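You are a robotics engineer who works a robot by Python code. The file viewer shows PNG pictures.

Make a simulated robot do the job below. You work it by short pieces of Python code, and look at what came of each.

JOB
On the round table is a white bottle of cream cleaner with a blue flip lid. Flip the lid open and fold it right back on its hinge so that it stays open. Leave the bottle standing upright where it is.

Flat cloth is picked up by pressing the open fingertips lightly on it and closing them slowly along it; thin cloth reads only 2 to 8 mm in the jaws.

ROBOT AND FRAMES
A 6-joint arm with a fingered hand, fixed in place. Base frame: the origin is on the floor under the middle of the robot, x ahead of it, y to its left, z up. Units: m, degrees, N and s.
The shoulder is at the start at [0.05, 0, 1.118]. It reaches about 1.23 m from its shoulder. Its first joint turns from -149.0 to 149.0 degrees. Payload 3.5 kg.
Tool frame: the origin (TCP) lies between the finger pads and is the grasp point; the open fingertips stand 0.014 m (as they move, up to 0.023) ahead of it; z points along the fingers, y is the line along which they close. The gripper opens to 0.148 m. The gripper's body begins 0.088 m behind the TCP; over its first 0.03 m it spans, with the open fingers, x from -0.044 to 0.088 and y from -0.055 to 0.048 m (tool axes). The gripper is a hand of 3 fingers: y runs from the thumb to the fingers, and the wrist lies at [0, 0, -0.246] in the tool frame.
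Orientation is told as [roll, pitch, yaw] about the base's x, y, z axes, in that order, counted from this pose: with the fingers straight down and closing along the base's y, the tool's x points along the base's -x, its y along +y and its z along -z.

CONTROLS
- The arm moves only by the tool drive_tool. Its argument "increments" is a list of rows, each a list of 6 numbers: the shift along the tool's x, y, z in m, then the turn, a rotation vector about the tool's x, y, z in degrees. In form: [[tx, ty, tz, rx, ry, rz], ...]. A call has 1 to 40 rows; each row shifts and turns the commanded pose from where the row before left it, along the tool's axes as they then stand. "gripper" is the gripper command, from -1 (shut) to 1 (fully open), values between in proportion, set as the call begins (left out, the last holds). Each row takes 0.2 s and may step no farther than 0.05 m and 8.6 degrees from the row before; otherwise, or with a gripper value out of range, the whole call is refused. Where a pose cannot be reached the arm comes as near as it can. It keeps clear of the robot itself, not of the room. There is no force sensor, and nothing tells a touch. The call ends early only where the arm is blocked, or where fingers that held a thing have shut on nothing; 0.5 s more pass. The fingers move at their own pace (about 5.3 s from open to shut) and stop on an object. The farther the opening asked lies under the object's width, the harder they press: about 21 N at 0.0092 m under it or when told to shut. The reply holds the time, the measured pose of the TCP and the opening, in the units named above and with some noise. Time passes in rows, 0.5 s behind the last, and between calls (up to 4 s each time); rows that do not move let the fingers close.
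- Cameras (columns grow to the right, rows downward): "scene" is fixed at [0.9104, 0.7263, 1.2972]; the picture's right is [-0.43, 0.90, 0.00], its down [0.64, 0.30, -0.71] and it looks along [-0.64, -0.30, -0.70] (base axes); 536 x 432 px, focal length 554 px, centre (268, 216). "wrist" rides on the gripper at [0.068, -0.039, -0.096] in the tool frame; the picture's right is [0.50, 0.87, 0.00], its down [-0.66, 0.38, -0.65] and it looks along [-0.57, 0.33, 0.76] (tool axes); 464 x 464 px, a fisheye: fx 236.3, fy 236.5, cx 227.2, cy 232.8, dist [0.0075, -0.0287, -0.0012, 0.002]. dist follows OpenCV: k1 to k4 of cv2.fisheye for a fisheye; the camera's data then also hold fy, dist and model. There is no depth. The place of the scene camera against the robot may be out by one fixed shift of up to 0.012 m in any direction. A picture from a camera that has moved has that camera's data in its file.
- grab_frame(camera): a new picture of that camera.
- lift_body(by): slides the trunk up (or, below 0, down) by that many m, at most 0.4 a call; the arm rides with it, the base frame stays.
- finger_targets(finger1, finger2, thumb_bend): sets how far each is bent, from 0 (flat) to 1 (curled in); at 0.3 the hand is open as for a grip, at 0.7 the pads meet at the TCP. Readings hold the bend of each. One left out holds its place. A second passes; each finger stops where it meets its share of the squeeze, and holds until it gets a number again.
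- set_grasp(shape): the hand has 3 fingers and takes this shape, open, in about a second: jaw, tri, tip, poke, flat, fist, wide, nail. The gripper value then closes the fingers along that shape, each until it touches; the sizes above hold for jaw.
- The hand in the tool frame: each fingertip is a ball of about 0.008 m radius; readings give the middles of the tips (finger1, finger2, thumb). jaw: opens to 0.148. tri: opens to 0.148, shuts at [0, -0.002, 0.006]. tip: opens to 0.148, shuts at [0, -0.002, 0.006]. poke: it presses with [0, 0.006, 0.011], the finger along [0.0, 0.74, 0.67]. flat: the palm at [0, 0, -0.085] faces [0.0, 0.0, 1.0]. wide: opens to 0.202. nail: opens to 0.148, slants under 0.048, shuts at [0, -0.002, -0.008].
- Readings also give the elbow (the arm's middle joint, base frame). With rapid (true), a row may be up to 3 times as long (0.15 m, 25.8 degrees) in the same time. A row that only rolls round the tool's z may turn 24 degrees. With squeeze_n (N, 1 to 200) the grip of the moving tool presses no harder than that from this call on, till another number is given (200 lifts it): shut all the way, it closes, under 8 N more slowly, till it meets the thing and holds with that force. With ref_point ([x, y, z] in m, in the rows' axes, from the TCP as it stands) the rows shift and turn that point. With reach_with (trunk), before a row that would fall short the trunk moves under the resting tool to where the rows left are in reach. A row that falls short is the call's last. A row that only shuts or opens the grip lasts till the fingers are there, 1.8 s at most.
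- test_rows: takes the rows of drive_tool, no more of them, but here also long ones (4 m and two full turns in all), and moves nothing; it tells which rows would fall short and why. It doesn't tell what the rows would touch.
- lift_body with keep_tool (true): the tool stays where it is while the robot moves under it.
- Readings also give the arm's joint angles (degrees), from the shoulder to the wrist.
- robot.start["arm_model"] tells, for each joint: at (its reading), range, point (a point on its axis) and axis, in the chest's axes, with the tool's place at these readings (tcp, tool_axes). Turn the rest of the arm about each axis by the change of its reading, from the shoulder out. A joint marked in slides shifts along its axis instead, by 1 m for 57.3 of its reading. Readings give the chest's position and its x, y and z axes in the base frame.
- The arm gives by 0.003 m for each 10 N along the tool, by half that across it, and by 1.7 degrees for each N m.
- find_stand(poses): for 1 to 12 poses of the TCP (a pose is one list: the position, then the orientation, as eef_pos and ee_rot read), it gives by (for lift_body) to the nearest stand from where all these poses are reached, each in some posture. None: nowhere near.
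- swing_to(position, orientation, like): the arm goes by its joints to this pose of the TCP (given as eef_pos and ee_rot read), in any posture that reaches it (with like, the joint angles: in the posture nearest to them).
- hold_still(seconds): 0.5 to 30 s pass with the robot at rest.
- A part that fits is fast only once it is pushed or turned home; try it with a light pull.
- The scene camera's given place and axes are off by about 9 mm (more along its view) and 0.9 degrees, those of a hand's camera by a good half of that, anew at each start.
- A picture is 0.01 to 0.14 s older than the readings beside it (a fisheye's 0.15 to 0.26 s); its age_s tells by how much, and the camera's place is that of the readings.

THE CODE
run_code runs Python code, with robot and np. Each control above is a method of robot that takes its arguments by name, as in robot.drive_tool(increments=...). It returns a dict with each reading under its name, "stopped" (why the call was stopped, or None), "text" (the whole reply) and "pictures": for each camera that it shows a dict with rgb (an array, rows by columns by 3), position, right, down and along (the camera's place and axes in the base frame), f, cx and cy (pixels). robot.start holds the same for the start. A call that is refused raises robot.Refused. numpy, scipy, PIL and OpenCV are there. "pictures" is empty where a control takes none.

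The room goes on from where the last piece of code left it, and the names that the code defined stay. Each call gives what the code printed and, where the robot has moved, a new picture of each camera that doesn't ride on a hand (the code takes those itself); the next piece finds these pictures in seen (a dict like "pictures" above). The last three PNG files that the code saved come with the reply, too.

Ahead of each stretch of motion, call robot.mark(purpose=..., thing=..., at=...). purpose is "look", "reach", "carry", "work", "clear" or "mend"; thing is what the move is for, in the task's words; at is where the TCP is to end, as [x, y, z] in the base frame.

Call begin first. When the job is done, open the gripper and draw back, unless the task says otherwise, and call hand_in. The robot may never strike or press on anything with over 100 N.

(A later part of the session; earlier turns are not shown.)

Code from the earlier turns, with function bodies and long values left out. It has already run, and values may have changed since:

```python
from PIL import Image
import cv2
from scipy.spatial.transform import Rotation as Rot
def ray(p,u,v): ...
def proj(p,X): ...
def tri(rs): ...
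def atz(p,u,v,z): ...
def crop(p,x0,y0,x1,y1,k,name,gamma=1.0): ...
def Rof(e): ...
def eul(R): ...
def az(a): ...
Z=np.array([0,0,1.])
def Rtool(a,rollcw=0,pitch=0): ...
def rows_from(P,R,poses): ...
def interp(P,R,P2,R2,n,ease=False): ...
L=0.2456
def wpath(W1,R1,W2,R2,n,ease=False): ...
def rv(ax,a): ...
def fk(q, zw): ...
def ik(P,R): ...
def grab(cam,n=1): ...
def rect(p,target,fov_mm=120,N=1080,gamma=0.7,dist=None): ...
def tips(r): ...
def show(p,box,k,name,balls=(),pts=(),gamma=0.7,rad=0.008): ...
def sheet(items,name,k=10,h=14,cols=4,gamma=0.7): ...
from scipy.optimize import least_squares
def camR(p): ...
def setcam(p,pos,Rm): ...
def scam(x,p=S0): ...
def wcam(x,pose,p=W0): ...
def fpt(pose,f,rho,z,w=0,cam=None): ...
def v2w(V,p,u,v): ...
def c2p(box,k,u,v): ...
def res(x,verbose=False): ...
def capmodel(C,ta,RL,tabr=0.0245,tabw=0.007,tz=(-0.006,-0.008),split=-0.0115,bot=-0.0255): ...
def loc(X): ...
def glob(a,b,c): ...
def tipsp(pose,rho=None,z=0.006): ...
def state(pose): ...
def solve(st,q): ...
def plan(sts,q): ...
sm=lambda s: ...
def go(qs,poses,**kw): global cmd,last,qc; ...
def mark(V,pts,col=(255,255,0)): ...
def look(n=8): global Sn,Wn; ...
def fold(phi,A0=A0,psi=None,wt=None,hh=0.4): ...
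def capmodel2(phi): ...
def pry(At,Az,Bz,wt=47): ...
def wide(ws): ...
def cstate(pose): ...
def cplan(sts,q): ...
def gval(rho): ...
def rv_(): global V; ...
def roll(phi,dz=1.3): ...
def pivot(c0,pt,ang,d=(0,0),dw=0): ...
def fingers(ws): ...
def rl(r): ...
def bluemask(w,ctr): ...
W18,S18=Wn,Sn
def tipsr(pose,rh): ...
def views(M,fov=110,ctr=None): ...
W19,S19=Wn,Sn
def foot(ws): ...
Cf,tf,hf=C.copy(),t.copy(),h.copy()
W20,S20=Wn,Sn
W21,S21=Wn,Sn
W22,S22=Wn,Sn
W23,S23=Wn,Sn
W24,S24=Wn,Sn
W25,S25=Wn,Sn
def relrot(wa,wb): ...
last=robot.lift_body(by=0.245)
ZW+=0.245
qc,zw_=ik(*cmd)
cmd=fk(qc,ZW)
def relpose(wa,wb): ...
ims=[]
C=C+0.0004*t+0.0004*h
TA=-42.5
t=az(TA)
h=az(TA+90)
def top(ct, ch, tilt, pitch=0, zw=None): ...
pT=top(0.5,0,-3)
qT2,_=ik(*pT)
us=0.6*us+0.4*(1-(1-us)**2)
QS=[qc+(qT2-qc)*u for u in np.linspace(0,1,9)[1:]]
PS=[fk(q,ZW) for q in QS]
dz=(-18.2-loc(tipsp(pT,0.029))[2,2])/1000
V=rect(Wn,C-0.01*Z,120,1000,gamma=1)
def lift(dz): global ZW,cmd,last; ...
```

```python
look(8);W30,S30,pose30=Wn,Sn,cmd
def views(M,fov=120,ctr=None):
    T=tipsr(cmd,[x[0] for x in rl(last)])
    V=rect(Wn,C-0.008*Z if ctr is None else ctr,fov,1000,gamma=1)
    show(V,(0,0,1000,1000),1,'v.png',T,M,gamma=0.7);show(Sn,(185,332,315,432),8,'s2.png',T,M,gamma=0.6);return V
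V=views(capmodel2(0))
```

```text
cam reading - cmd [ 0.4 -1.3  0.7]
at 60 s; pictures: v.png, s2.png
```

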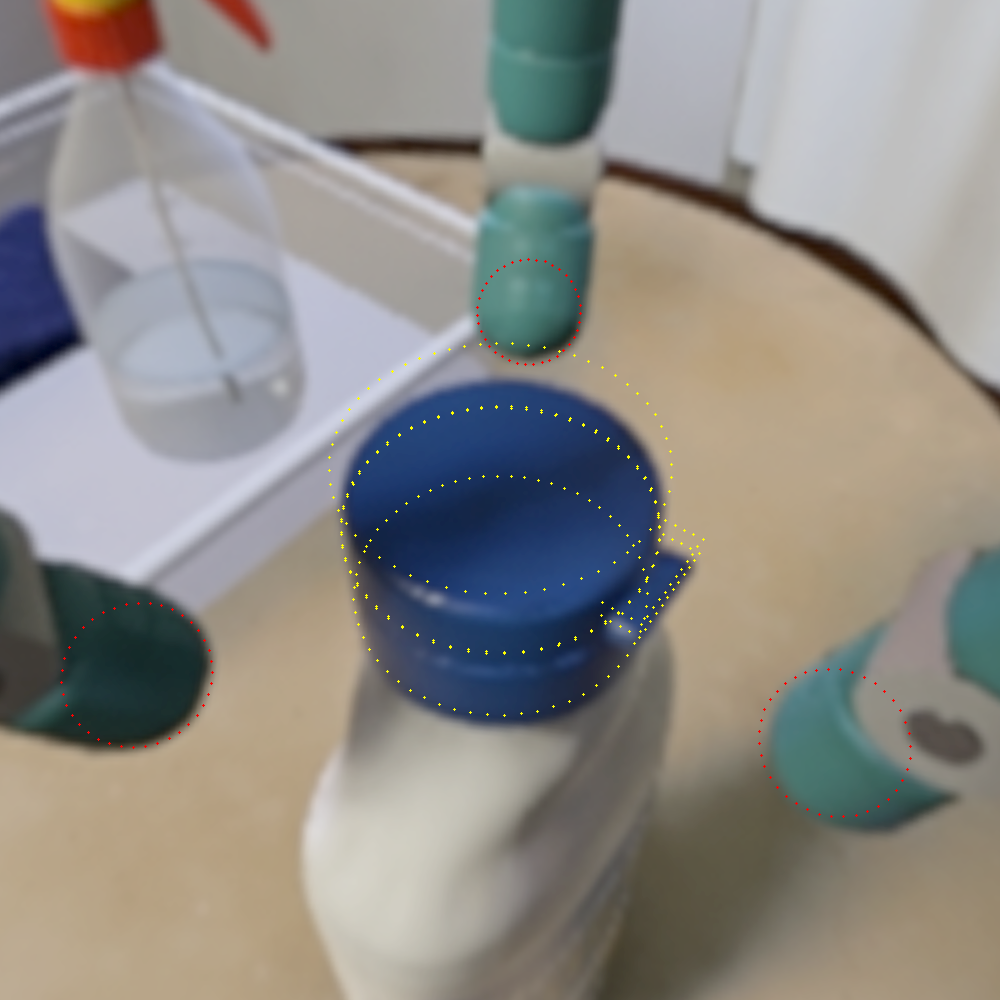

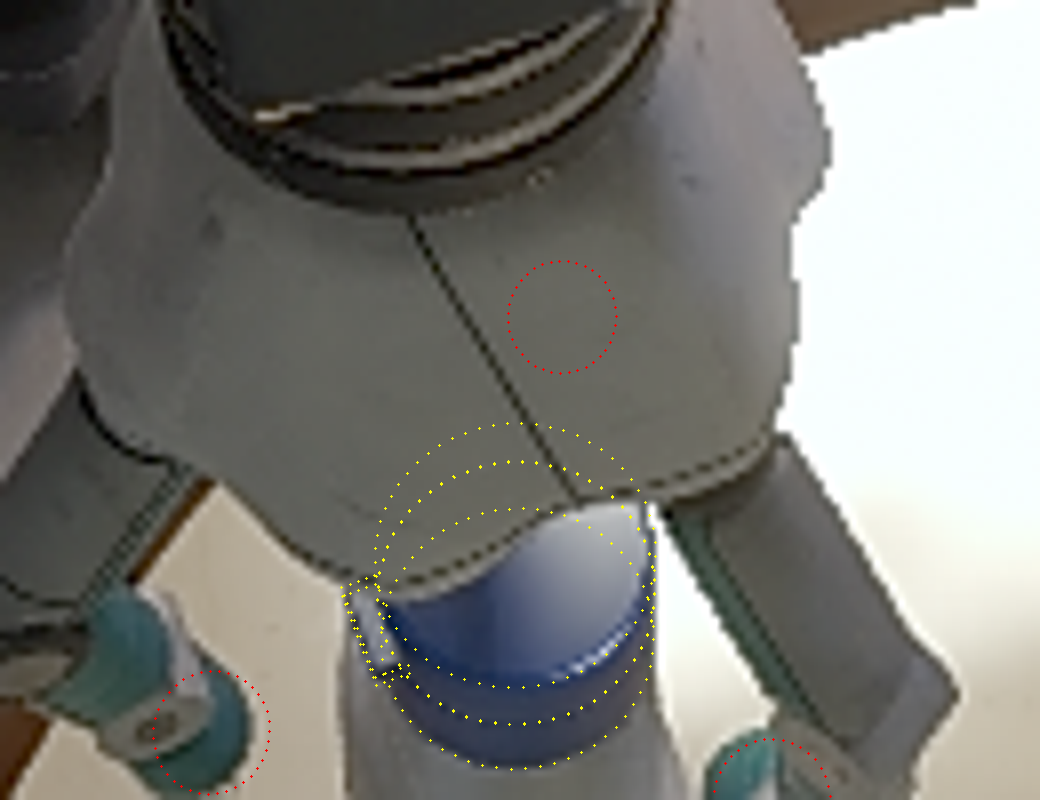

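```python
last=robot.drive_tool(increments=[[0]*6]*2,gripper=-0.63,squeeze_n=200);print(last['text']);print(loc(tips(last)),rl(last))
RHO=0.028
look(8);W31,S31=Wn,Sn;V=views(capmodel2(0))
```

```text
t: 61.6
eef_pos: [0.6326, 0.5859, 0.6913]
ee_rot: [3.1, 0.1, 47.2]
width: 0.0328
shape: jaw
bend: [0.61, 0.6, 0.61]
fingertips: [[0.0223, 0.0123, 0.0062], [-0.0237, 0.0125, 0.006], [0.0006, -0.0235, 0.0058]]
joint angles: [-44.3, 0.0, 11.1, 11.1, 3.0, -90.1, -92.9]
elbow: [0.5722, 0.5069, 0.9371]
joints allow a turn about the tool's z of: [260.0, -80.0]
trunk travel left (down, up): [-0.452, 0.518]
chest position: [0.0011, 0.001, 0.9366]
chest axes: [[1.0, 0.0, -0.0002], [0.0, 1.0, -0.0003], [0.0002, 0.0003, 1.0]]
[[-11.2 -21.8 -16.5]
 [-11.1  24.2 -16.4]
 [ 24.7  -0.3 -18.1]] [(25.5, -0.5, 6.2), (26.8, 1.0, 6.0), (23.5, 0.6, 5.8)]
cam reading - cmd [ 0.4 -1.1  1.1]
at 62 s; pictures: scene, v.png, s2.png
```

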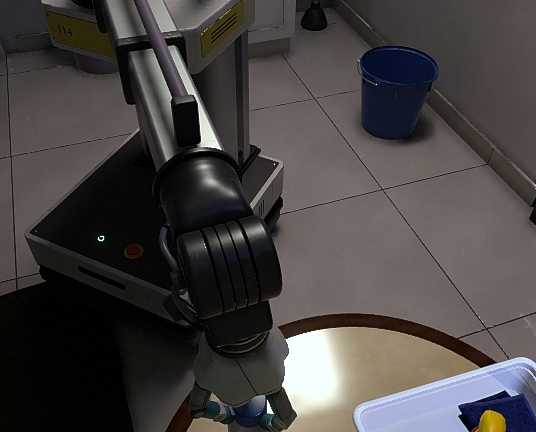

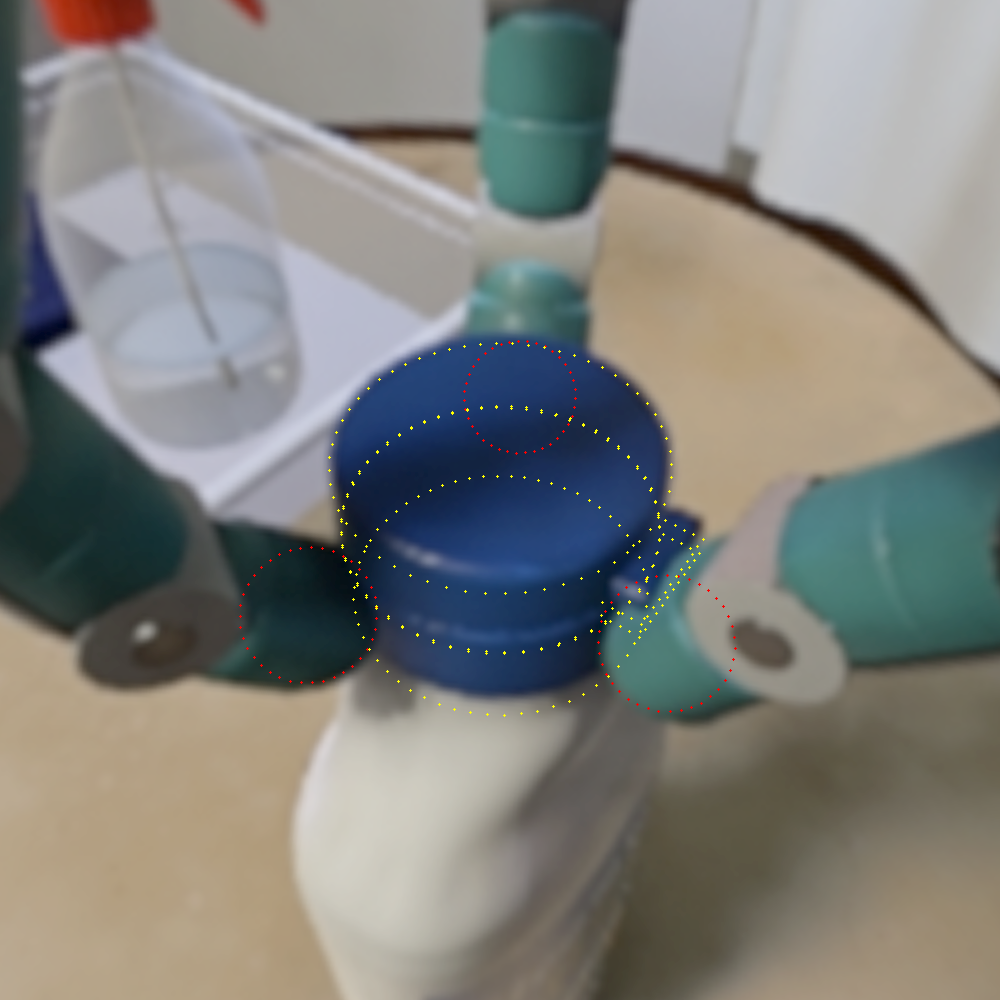

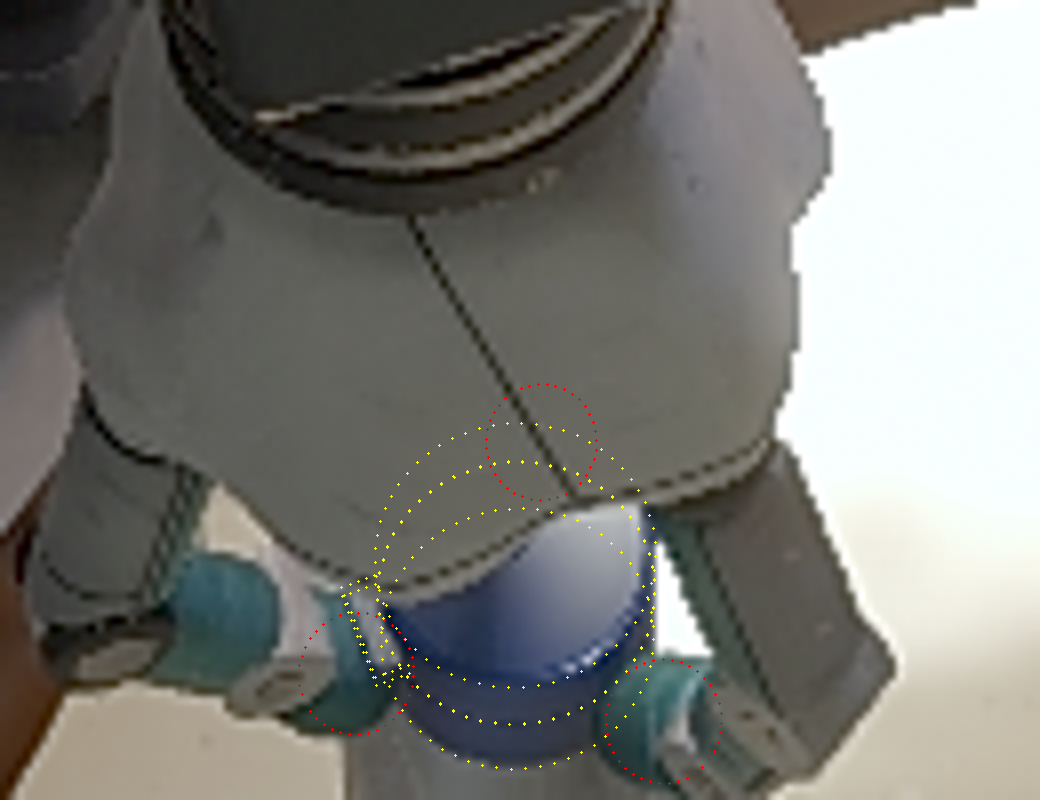

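```python
def gop(poses,**kw): go([ik(*p_)[0] for p_ in poses],poses,**kw);print(rl(last))
robot.mark(purpose='work',thing='blue flip lid: flip it open',at=[float(x) for x in top(0.5,0,4,zw=ZW-0.0027)[0]])
lift(-0.0027)
gop([top(0.5,0,a) for a in (-1.6,-0.2,1.2,2.6,4.0,4.0)],gripper=-0.7)
look(8);W32,S32=Wn,Sn;V=views(capmodel2(0))
```

```text
t: 62.5
eef_pos: [0.6316, 0.5849, 0.6897]
ee_rot: [3.1, 0.0, 47.2]
width: 0.0334
shape: jaw
bend: [0.61, 0.6, 0.61]
fingertips: [[0.0216, 0.0121, 0.0054], [-0.0237, 0.0125, 0.006], [0.0001, -0.0232, 0.0066]]
joint angles: [-44.3, 0.0, 11.1, 11.1, 3.0, -90.1, -93.0]
elbow: [0.5711, 0.5061, 0.9339]
trunk travel left (down, up): [-0.449, 0.521]
chest position: [-0.0011, 0.0001, 0.9348]
chest axes: [[1.0, 0.0001, 0.0005], [-0.0001, 1.0, 0.0003], [-0.0005, -0.0003, 1.0]]
cmd [0.6317 0.5861 0.6889] [-11.  -22.5 -17.3 -11.2  22.8 -17.9  24.3  -1.2 -20.4] [(24.8, -0.3, 5.4), (26.8, 1.0, 6.0), (23.2, 0.1, 6.6)]
t: 63.9
eef_pos: [0.6311, 0.5846, 0.6886]
ee_rot: [-3.2, 0.0, 47.4]
width: 0.034
shape: jaw
bend: [0.62, 0.61, 0.61]
fingertips: [[0.0216, 0.0121, 0.0054], [-0.0214, 0.012, 0.0042], [0.0005, -0.0237, 0.0063]]
joint angles: [-46.2, 0.0, 11.0, 11.0, -3.2, -89.9, -91.2]
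elbow: [0.5523, 0.5229, 0.9332]
joints allow a turn about the tool's z of: [260.0, -80.0]
trunk travel left (down, up): [-0.449, 0.521]
chest position: [-0.0009, 0.0003, 0.9347]
chest axes: [[1.0, 0.0001, 0.0002], [-0.0001, 1.0, 0.0], [-0.0002, 0.0, 1.0]]
cmd [0.6312 0.5866 0.6892] [-4.   0.  47.5] [ 46.4277   0.8256  -3.9993 -89.9252 -91.0697]
tips cmd [-13.5 -24.2 -20.1 -13.5  24.2 -20.1  28.4   0.  -17.1]
tips meas [-10.5 -23.1 -19.8 -10.4  19.9 -18.6  25.4  -2.  -18.7]
[(24.8, -0.3, 5.4), (24.5, 0.3, 4.2), (23.7, 0.5, 6.3)]
cam reading - cmd [ 0.2 -3.5  1.2]
at 64 s; pictures: scene, v.png, s2.png
```

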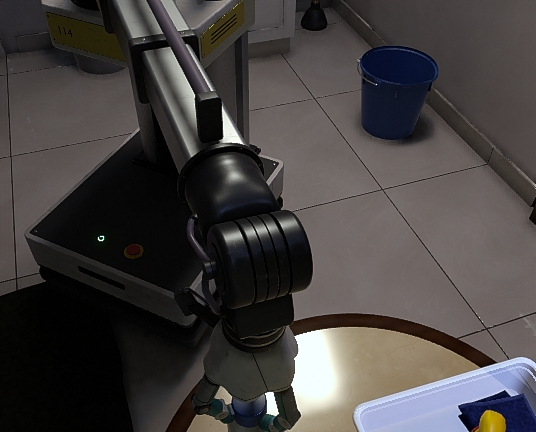

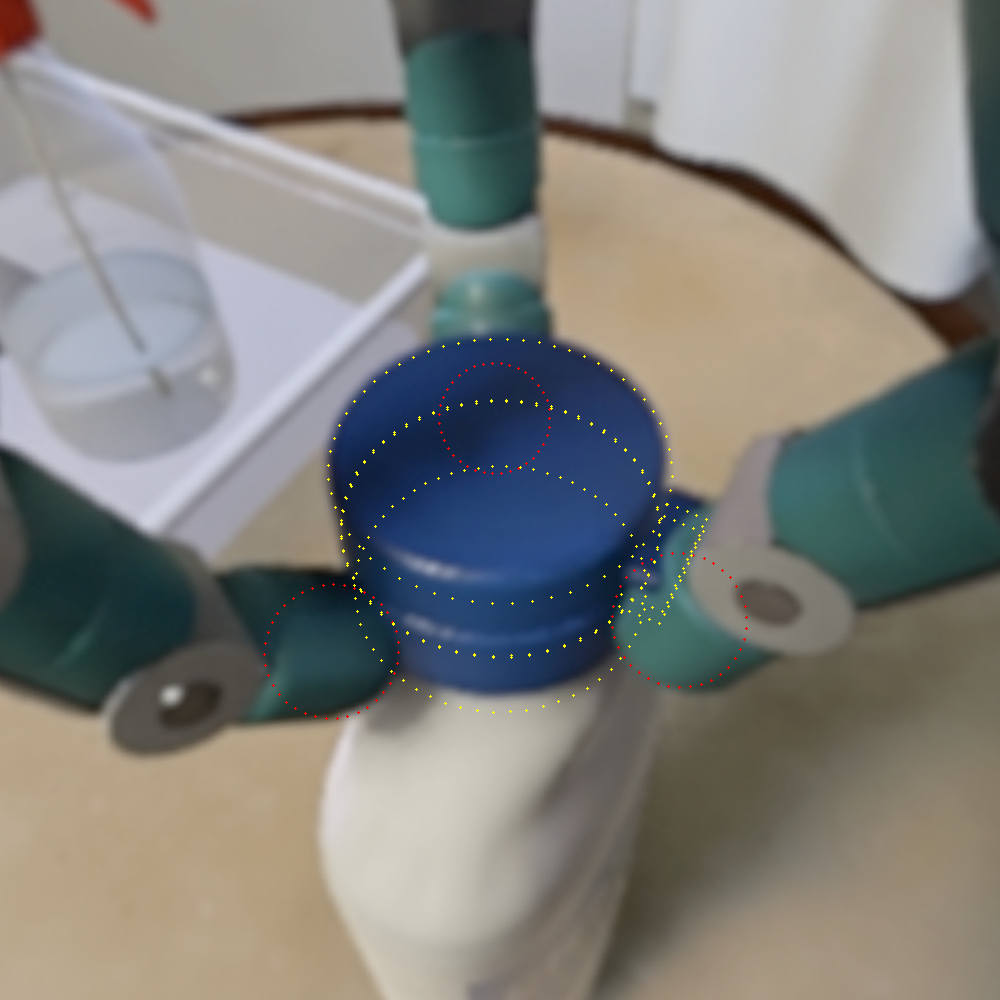

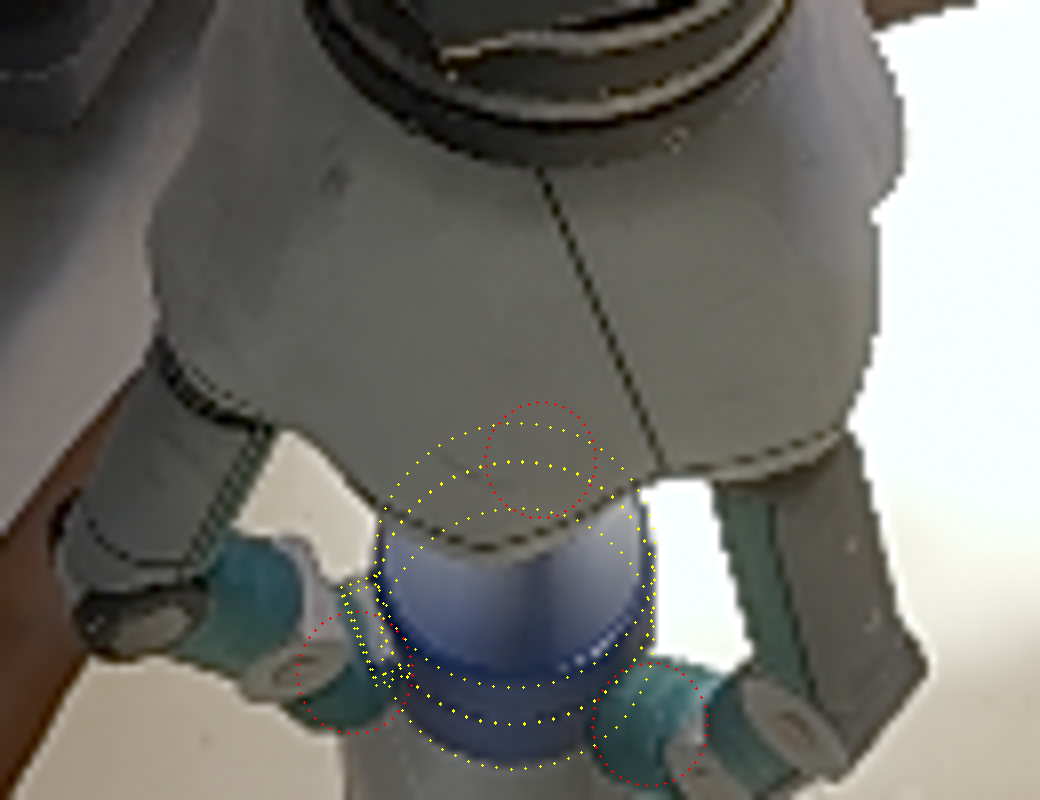

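```python
foot([W31,W32])
Image.fromarray(np.hstack([rect(w,C-0.013*Z+0.008*t,70,800,gamma=0.5)['rgb'] for w in (W31,W32)])).save('v.png')
```

```text
at 64 s; pictures: b.png, v.png
```

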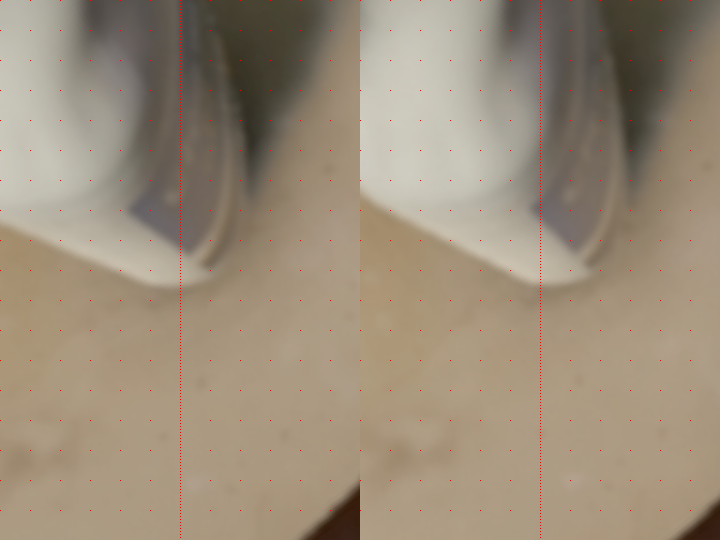

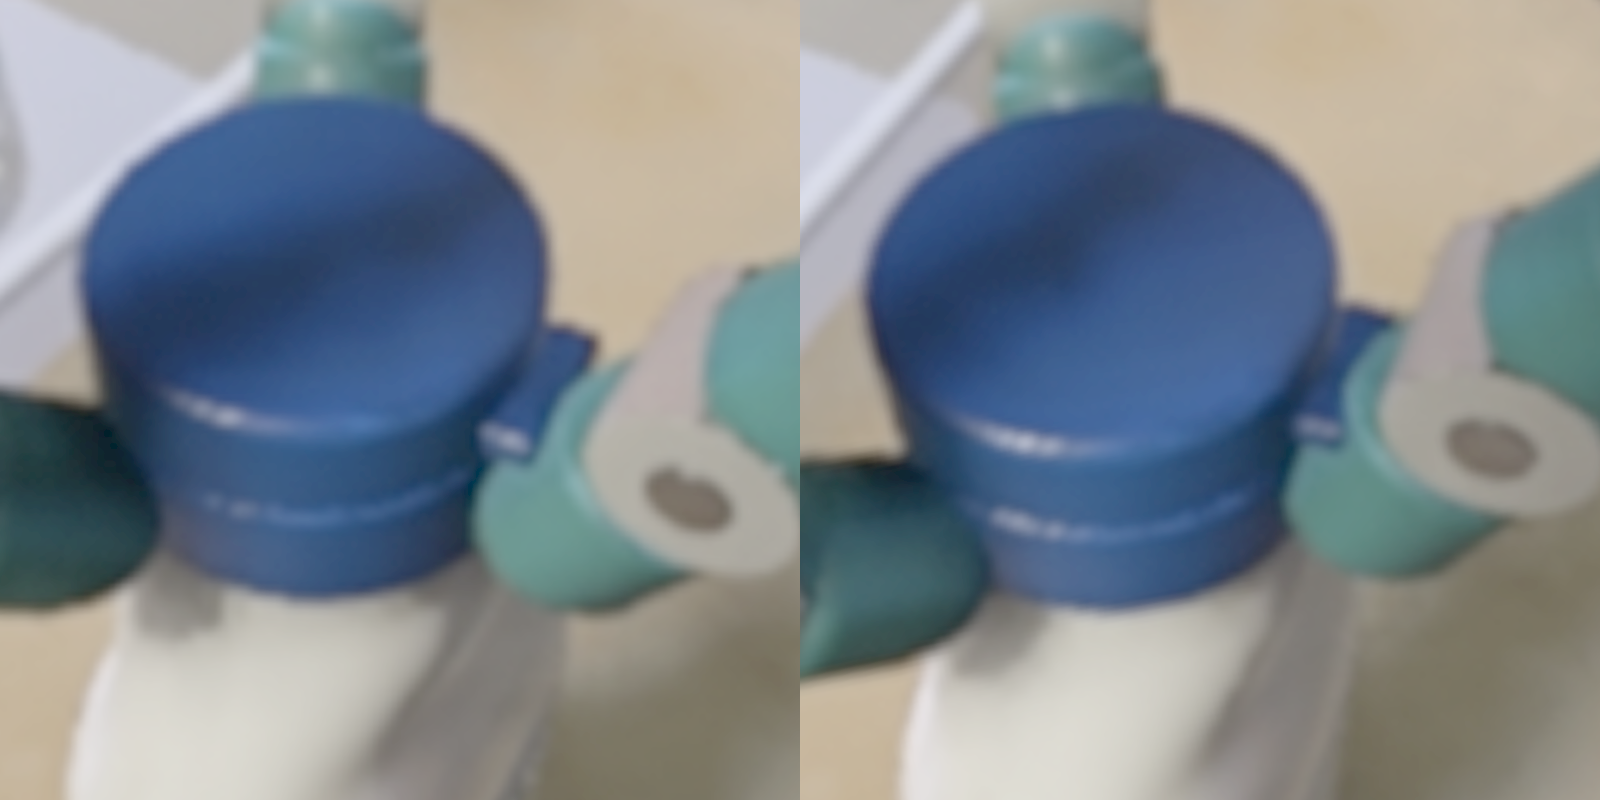

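```python
robot.mark(purpose='work',thing='blue flip lid: flip it open',at=[float(x) for x in top(0.5,0.5,9.5,zw=ZW-0.003)[0]])
lift(-0.003)
gop([top(0.5,0.5,a) for a in (5.5,7,8.3,9.5,9.5)])
look(8);W33,S33=Wn,Sn;V=views(capmodel2(0));foot([W31,W32,W33])
```

```text
t: 64.6
eef_pos: [0.6314, 0.5855, 0.6875]
ee_rot: [-3.4, -0.2, 47.5]
width: 0.0348
shape: jaw
bend: [0.62, 0.61, 0.61]
fingertips: [[0.0191, 0.0115, 0.0036], [-0.0229, 0.0121, 0.0051], [0.0005, -0.0237, 0.0063]]
joint angles: [-46.2, 0.0, 11.0, 11.0, -3.4, -89.9, -91.2]
elbow: [0.5523, 0.523, 0.9316]
trunk travel left (down, up): [-0.446, 0.524]
chest position: [-0.0004, -0.0003, 0.9311]
chest axes: [[1.0, 0.0001, 0.0014], [-0.0002, 1.0, 0.001], [-0.0014, -0.001, 1.0]]
cmd [0.6312 0.5866 0.6862] [-10.3 -19.7 -19.1 -10.8  22.3 -20.5  25.   -1.1 -19.7] [(22.3, 0.4, 3.6), (25.9, 1.0, 5.1000000000000005), (23.7, 0.5, 6.3)]
t: 65.9
eef_pos: [0.6307, 0.5871, 0.689]
ee_rot: [-8.4, -0.1, 47.5]
width: 0.0346
shape: jaw
bend: [0.62, 0.61, 0.61]
fingertips: [[0.0204, 0.0109, 0.0043], [-0.0222, 0.0122, 0.005], [0.0005, -0.0237, 0.0063]]
joint angles: [-47.8, 0.0, 11.0, 11.0, -8.3, -90.0, -89.6]
elbow: [0.5401, 0.5381, 0.9304]
joints allow a turn about the tool's z of: [260.0, -80.0]
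trunk travel left (down, up): [-0.446, 0.524]
chest position: [-0.0012, -0.0003, 0.9317]
chest axes: [[1.0, 0.0, 0.0006], [0.0, 1.0, 0.0003], [-0.0006, -0.0003, 1.0]]
cmd [0.6311 0.5873 0.689 ] [-9.5  0.  47.5] [ 48.0913   0.826   -9.4995 -90.0976 -89.4168]
tips cmd [-13.3 -23.7 -21.6 -13.3  24.7 -21.6  28.1   0.5 -14.6]
tips meas [-10.8 -20.3 -19.2 -12.   22.3 -20.   23.7  -0.4 -16.1]
[(23.1, -0.8, 4.3), (25.3, 0.5, 5.0), (23.7, 0.5, 6.3)]
cam reading - cmd [ 0.3 -2.9  0.2]
at 66 s; pictures: scene, v.png, s2.png, b.png
```

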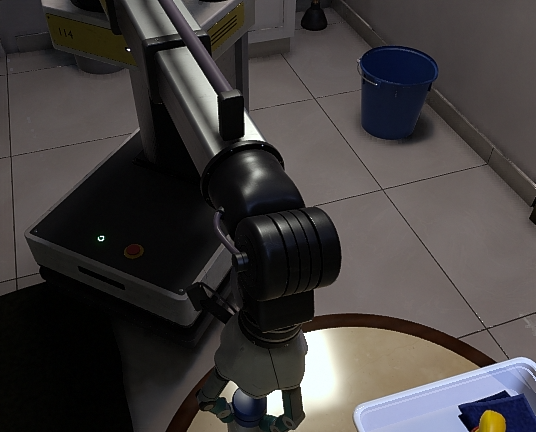

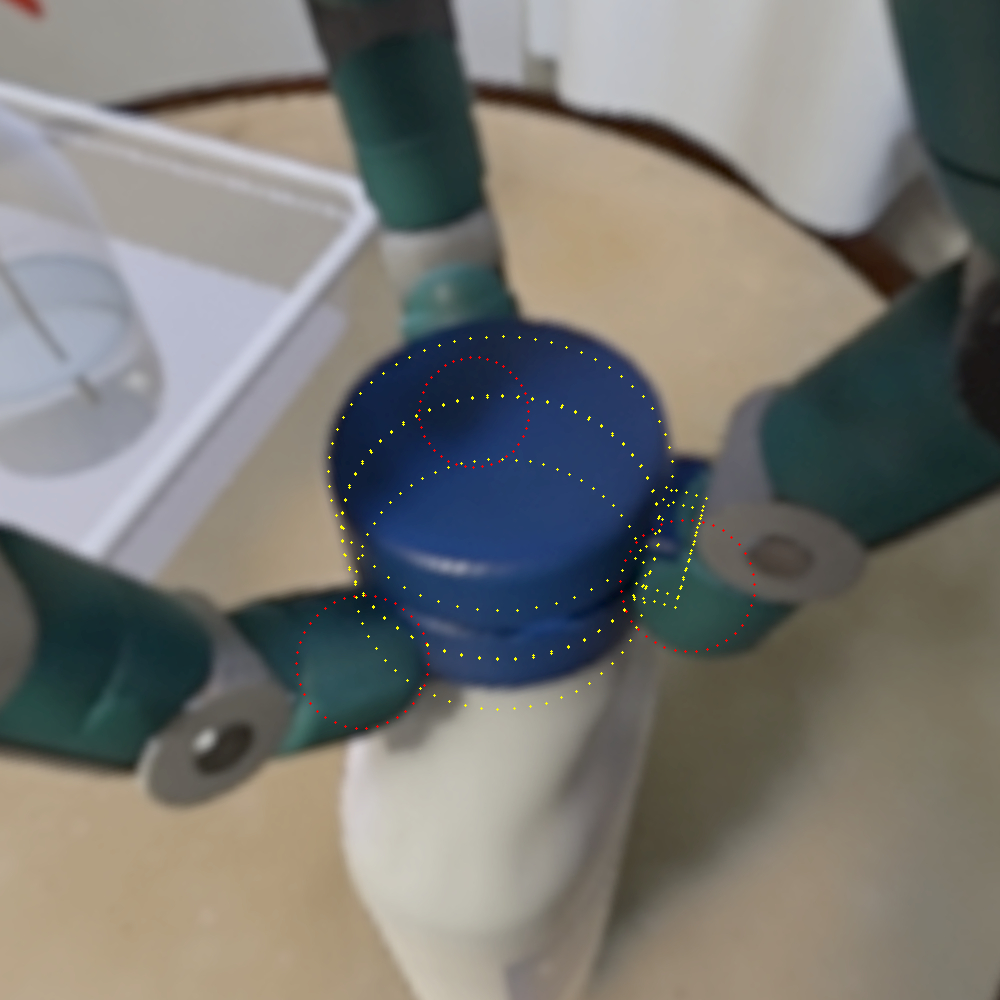

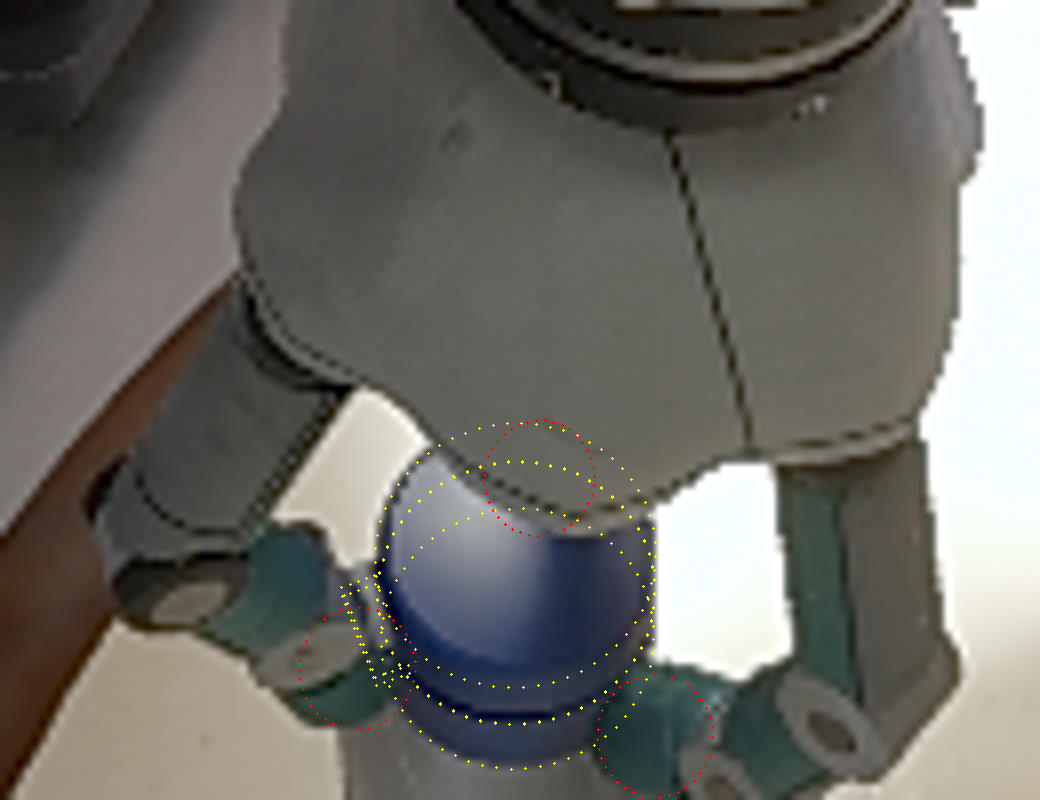

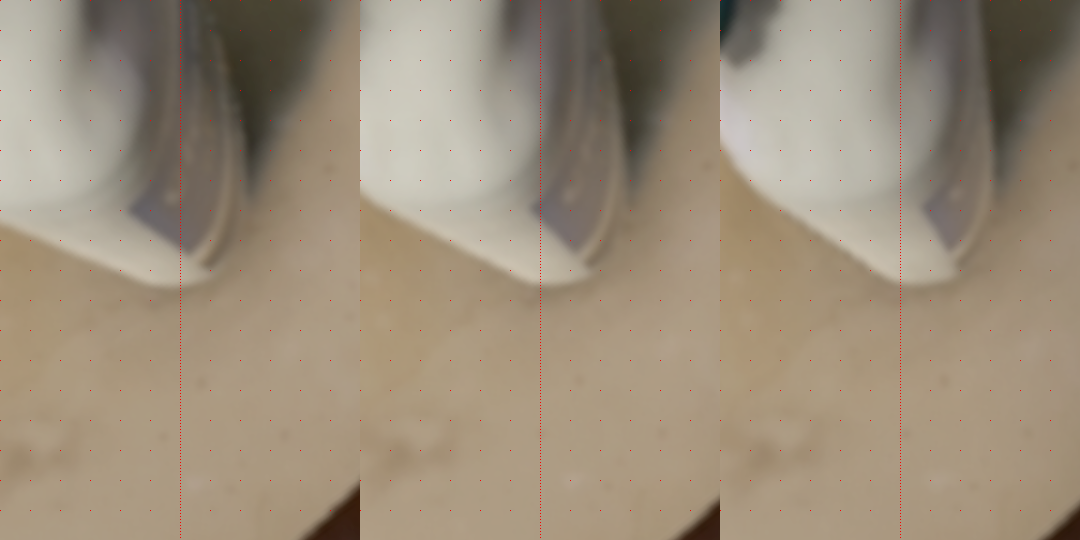

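```python
robot.mark(purpose='work',thing='blue flip lid: flip it open',at=[float(x) for x in top(0.5,0.5,14.5,zw=ZW-0.0026)[0]])
lift(-0.0026)
gop([top(0.5,0.5,a) for a in (10.9,12.2,13.4,14.5,14.5)])
look(8);W34,S34=Wn,Sn;V=views(capmodel2(8));foot([W31,W33,W34])
```

```text
t: 66.4
eef_pos: [0.6291, 0.5869, 0.6882]
ee_rot: [-8.5, -0.2, 47.5]
width: 0.0352
shape: jaw
bend: [0.63, 0.62, 0.61]
fingertips: [[0.0204, 0.0109, 0.0043], [-0.022, 0.0108, 0.0046], [-0.0006, -0.0251, 0.0062]]
joint angles: [-47.8, 0.0, 11.0, 11.0, -8.3, -89.9, -89.6]
elbow: [0.5384, 0.5363, 0.9299]
trunk travel left (down, up): [-0.444, 0.526]
chest position: [-0.0015, -0.0006, 0.9298]
chest axes: [[1.0, 0.0, 0.0013], [0.0, 1.0, 0.001], [-0.0013, -0.001, 1.0]]
cmd [0.6311 0.5873 0.6864] [-11.8 -21.5 -20.  -11.7  20.9 -20.2  24.1  -0.6 -16.5] [(23.1, -0.8, 4.3), (24.5, 1.6, 4.6), (25.1, -0.6, 6.2)]
t: 67.8
eef_pos: [0.6314, 0.5852, 0.69]
ee_rot: [-13.9, -0.2, 47.4]
width: 0.0343
shape: jaw
bend: [0.62, 0.61, 0.61]
fingertips: [[0.0213, 0.0097, 0.004], [-0.0226, 0.0119, 0.0055], [-0.0006, -0.0251, 0.0062]]
joint angles: [-49.3, 0.0, 11.0, 11.0, -13.8, -90.2, -88.1]
elbow: [0.519, 0.5487, 0.9296]
joints allow a turn about the tool's z of: [260.0, -80.0]
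trunk travel left (down, up): [-0.444, 0.526]
chest position: [0.0, 0.001, 0.929]
chest axes: [[1.0, -0.0003, -0.0001], [0.0003, 1.0, -0.0003], [0.0001, 0.0003, 1.0]]
cmd [0.6307 0.5877 0.6908] [-14.5   0.   47.5] [ 49.5798   0.8265 -14.4909 -90.5206 -87.9864]
tips cmd [-13.1 -23.7 -20.8 -13.1  24.7 -20.8  27.6   0.5 -10.3]
tips meas [ -7.3 -22.1 -18.6  -9.   21.8 -20.4  27.   -0.3 -12.3]
[(23.3, -2.2, 4.0), (25.5, 1.0, 5.5), (25.1, -0.6, 6.2)]
cam reading - cmd [-1.  -3.7  0.2]
at 68 s; pictures: scene, v.png, s2.png, b.png
```

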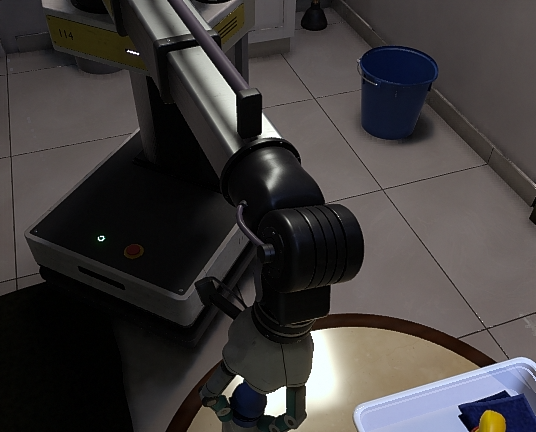

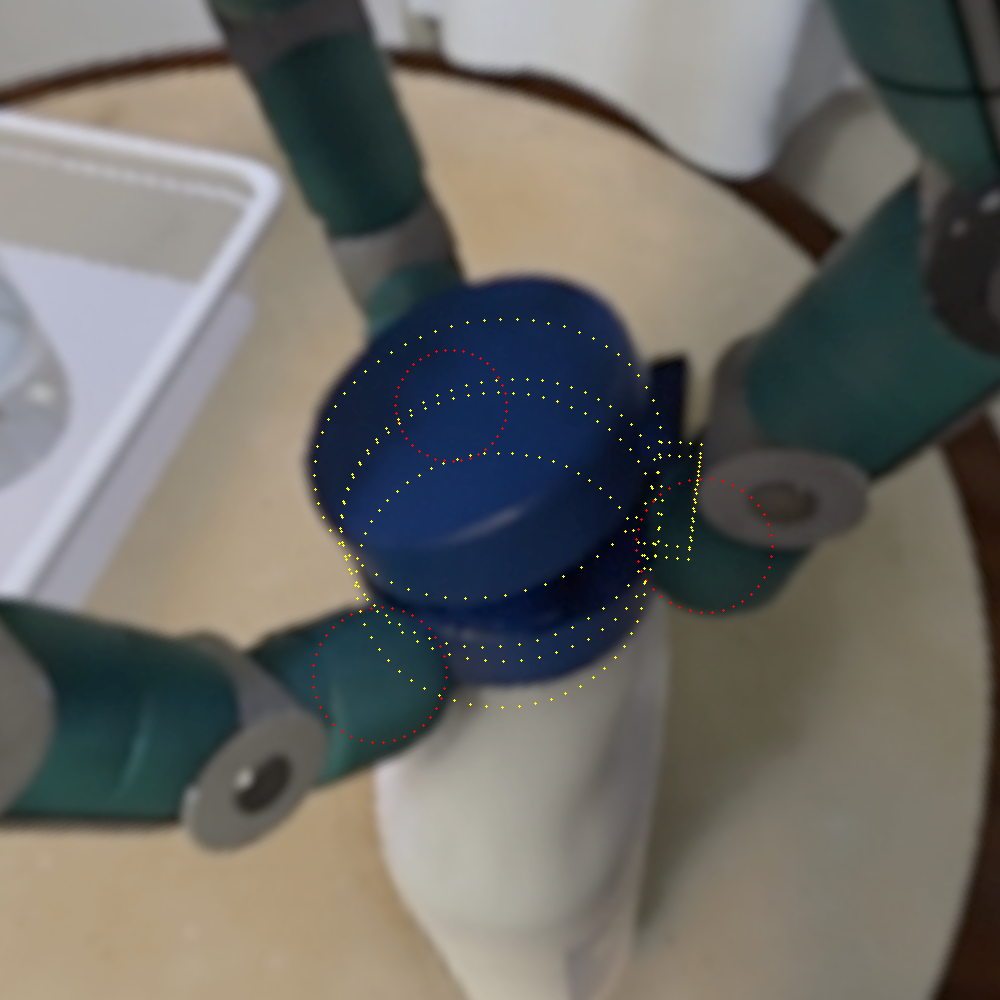

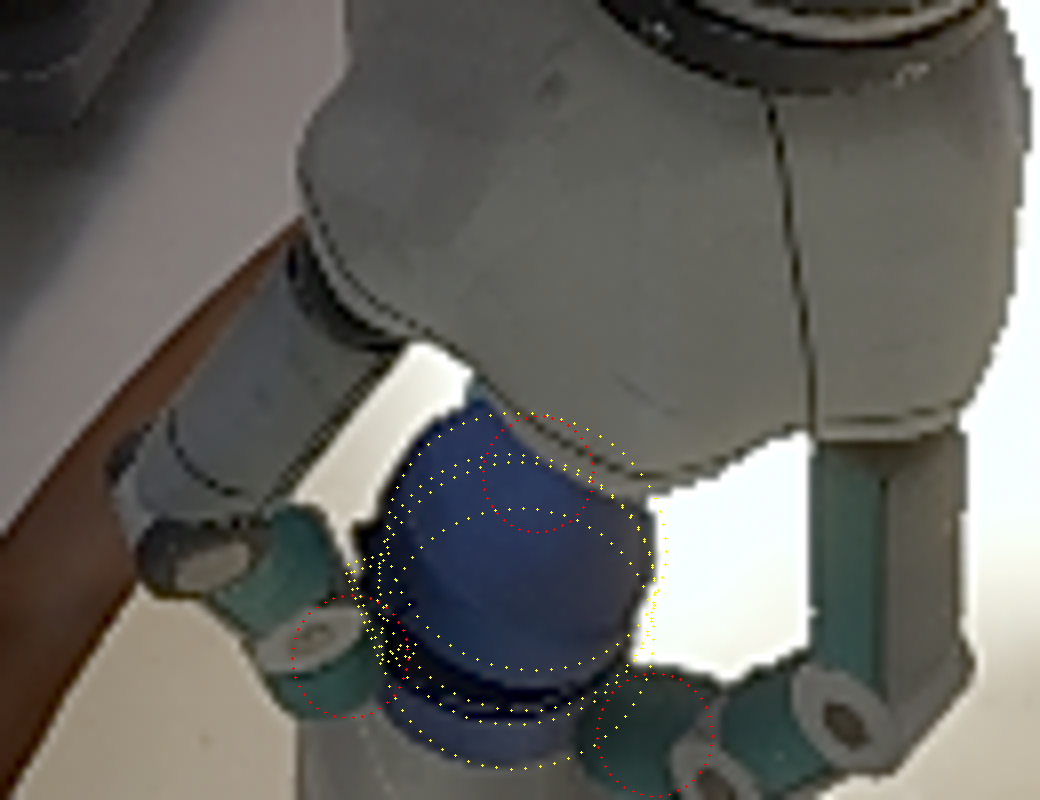

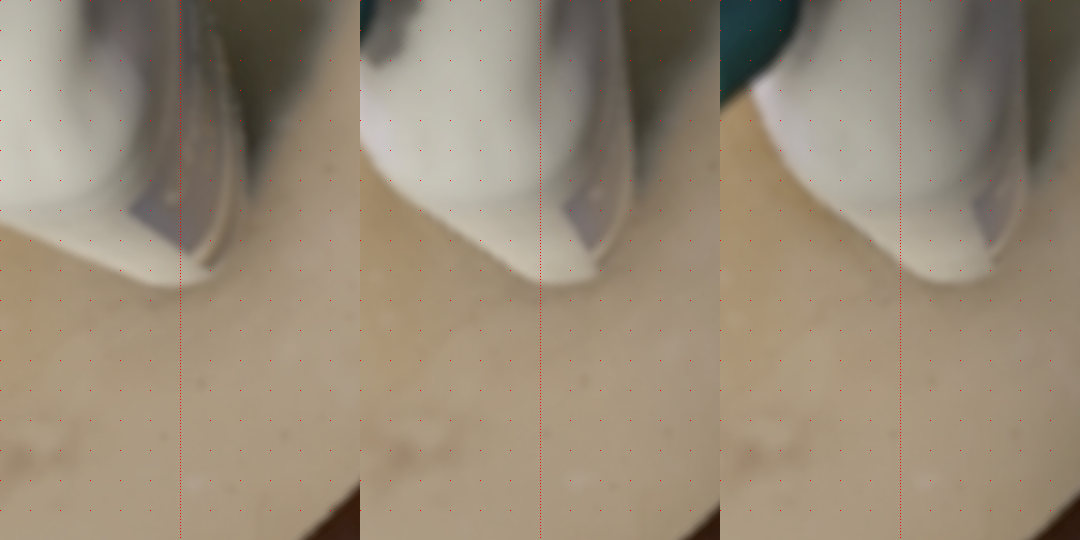

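```python
robot.mark(purpose='mend',thing='bottle of cream cleaner: stand it upright in its place',at=[float(x) for x in top(-0.5,0,7.5,zw=ZW+0.005)[0]])
lift(0.005)
gop([top(0.5-u,0.5-0.5*u,14.5-7*u) for u in (0.2,0.45,0.7,0.9,1,1)])
look(8);W35,S35=Wn,Sn;V=views(capmodel2(25));foot([W31,W34,W35])
```

```text
t: 68.7
eef_pos: [0.6317, 0.5865, 0.6952]
ee_rot: [-14.4, -0.1, 47.4]
width: 0.033
shape: jaw
bend: [0.62, 0.61, 0.62]
fingertips: [[0.0219, 0.0118, 0.005], [-0.0223, 0.0127, 0.0051], [0.0, -0.0234, 0.0068]]
joint angles: [-49.4, 0.0, 11.0, 11.0, -14.4, -90.3, -88.0]
elbow: [0.5175, 0.5484, 0.9347]
trunk travel left (down, up): [-0.449, 0.521]
chest position: [0.0004, 0.0013, 0.934]
chest axes: [[1.0, -0.0002, -0.0004], [0.0002, 1.0, -0.0005], [0.0004, 0.0005, 1.0]]
cmd [0.6307 0.5877 0.6958] [ -9.7 -21.6 -14.9 -10.5  22.6 -15.2  24.9   0.3  -7.9] [(24.9, -0.7, 5.0), (25.7, 0.2, 5.1000000000000005), (23.4, 0.0, 6.8)]
t: 70.5
eef_pos: [0.6312, 0.5848, 0.6924]
ee_rot: [-7.9, -0.2, 47.4]
width: 0.0345
shape: jaw
bend: [0.62, 0.61, 0.61]
fingertips: [[0.0207, 0.012, 0.0049], [-0.0224, 0.0119, 0.0068], [-0.0002, -0.0245, 0.0055]]
joint angles: [-47.5, 0.0, 11.0, 11.0, -7.9, -89.8, -89.8]
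elbow: [0.5401, 0.5363, 0.9344]
joints allow a turn about the tool's z of: [260.0, -80.0]
trunk travel left (down, up): [-0.449, 0.521]
chest position: [-0.0011, 0.0002, 0.9341]
chest axes: [[1.0, -0.0001, 0.0005], [0.0001, 1.0, 0.0003], [-0.0005, -0.0003, 1.0]]
cmd [0.6302 0.5875 0.6901] [-7.5  0.  47.5] [ 47.5582   0.8254  -7.5    -90.0076 -89.9423]
tips cmd [-14.4 -24.2 -20.  -14.4  24.2 -20.   27.3   0.  -14.5]
tips meas [-10.  -22.  -16.5  -9.5  21.2 -18.2  26.3  -1.1 -12. ]
[(23.9, 0.0, 4.8999999999999995), (25.3, 0.9, 6.8), (24.5, -0.2, 5.5)]
cam reading - cmd [ 0.5 -2.7  1.5]
at 70 s; pictures: scene, v.png, s2.png, b.png
```

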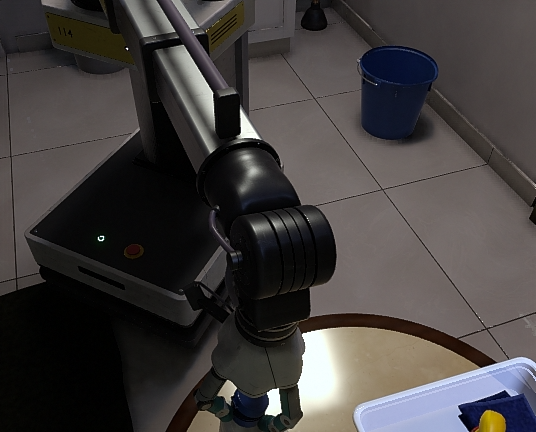

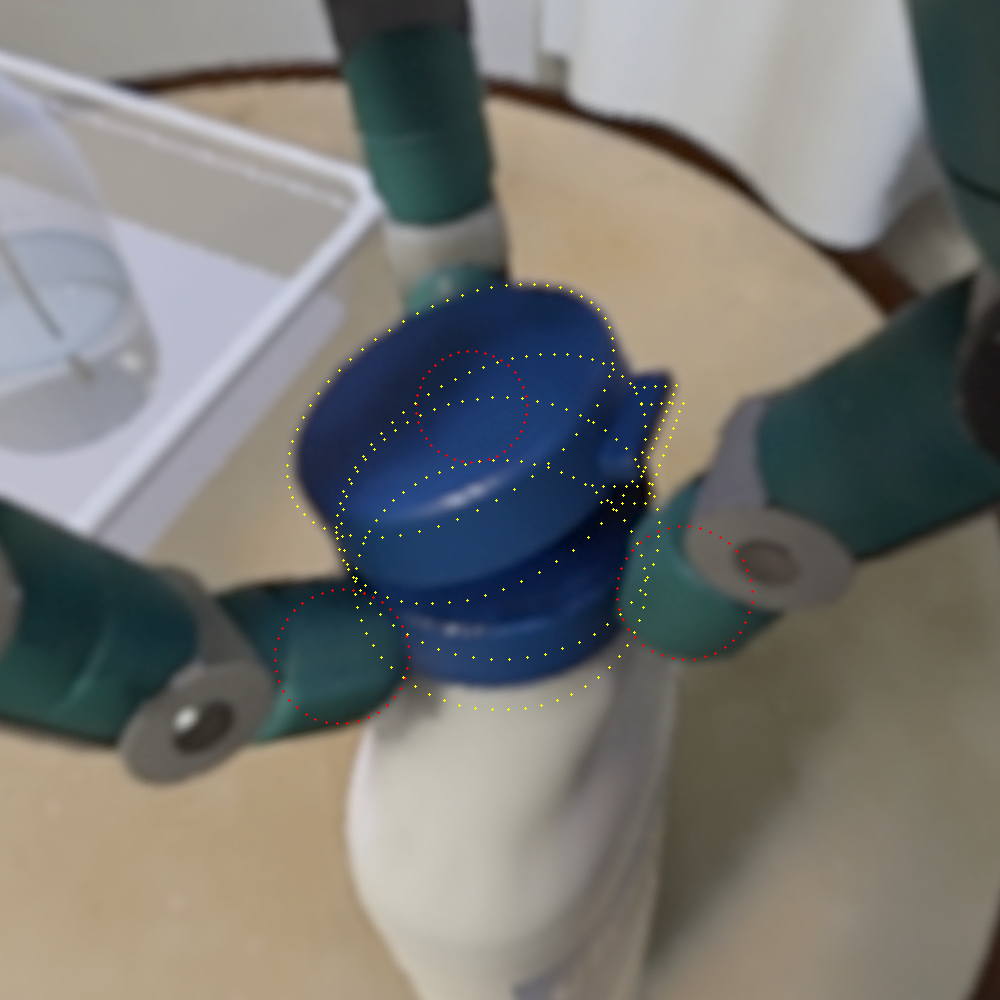

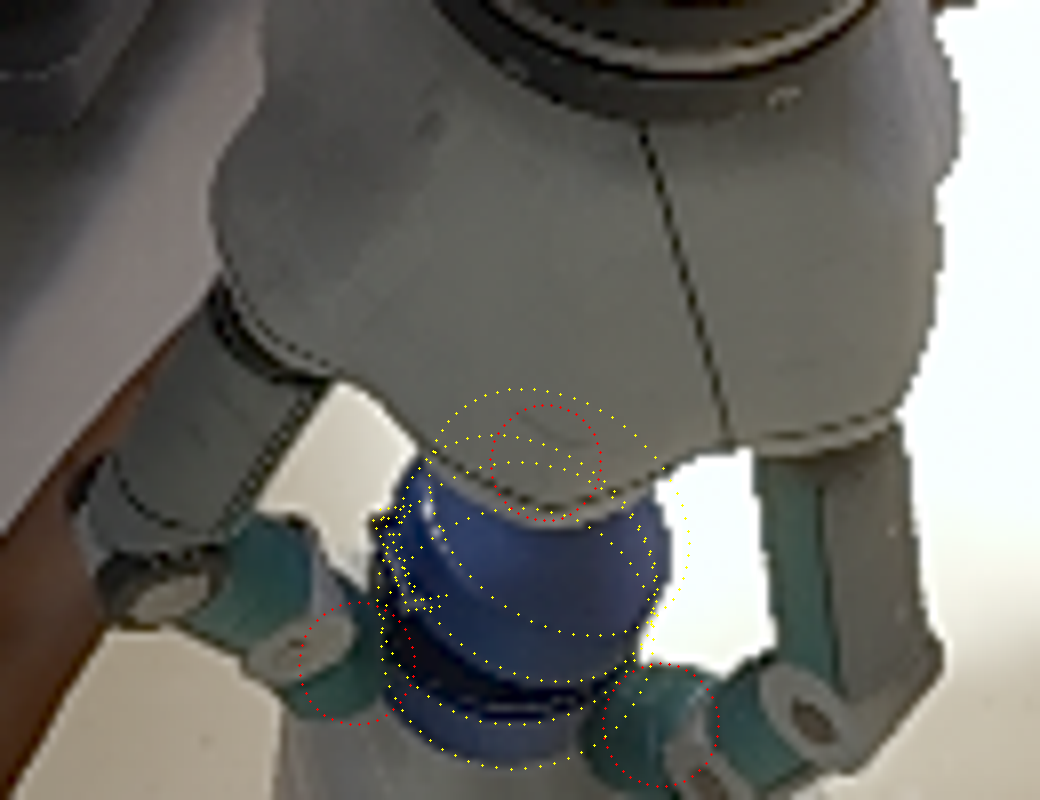

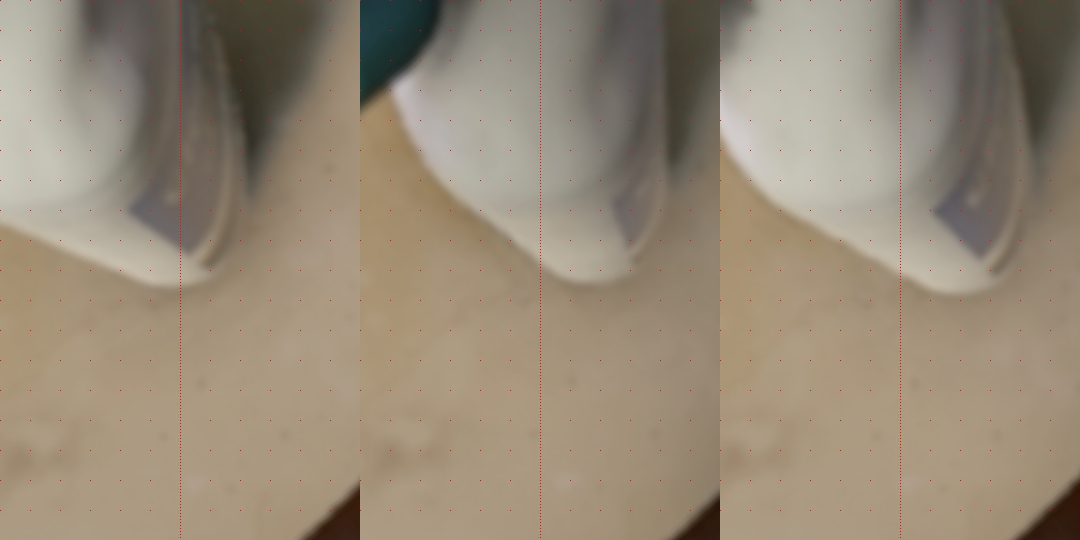

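```python
lift(0.0032);last=robot.hold_still(seconds=0.5);print(last['chest axes'],last['ee_rot'],rl(last))
look(8);W36,S36=Wn,Sn;V=views(capmodel2(22));foot([W31,W35,W36])
```

```text
t: 71.3
eef_pos: [0.6315, 0.5875, 0.6925]
ee_rot: [-7.5, -0.2, 47.4]
width: 0.0335
shape: jaw
bend: [0.62, 0.61, 0.61]
fingertips: [[0.0215, 0.0118, 0.0047], [-0.0224, 0.0119, 0.0068], [0.0007, -0.0239, 0.0062]]
joint angles: [-47.5, 0.0, 11.0, 11.0, -7.5, -89.8, -89.9]
elbow: [0.5385, 0.5308, 0.9365]
trunk travel left (down, up): [-0.452, 0.518]
chest position: [0.0002, 0.0009, 0.9364]
chest axes: [[1.0, 0.0002, -0.0004], [-0.0002, 1.0, -0.0006], [0.0004, 0.0006, 1.0]]
cmd [0.6302 0.5875 0.6933] [-11.4 -20.6 -16.1 -11.2  23.3 -18.   24.2   0.2 -12.8] [(24.5, -0.5, 4.7), (25.3, 0.9, 6.8), (23.9, 0.7, 6.2)]
[[1.0, 0.0001, -0.0004], [-0.0001, 1.0, -0.0006], [0.0004, 0.0006, 1.0]] [-7.5, -0.2, 47.4] [(24.5, -0.5, 4.7), (25.3, 0.9, 6.8), (23.9, 0.7, 6.2)]
cam reading - cmd [-0.2 -2.4 -1.1]
at 72 s; pictures: scene, v.png, s2.png, b.png
```

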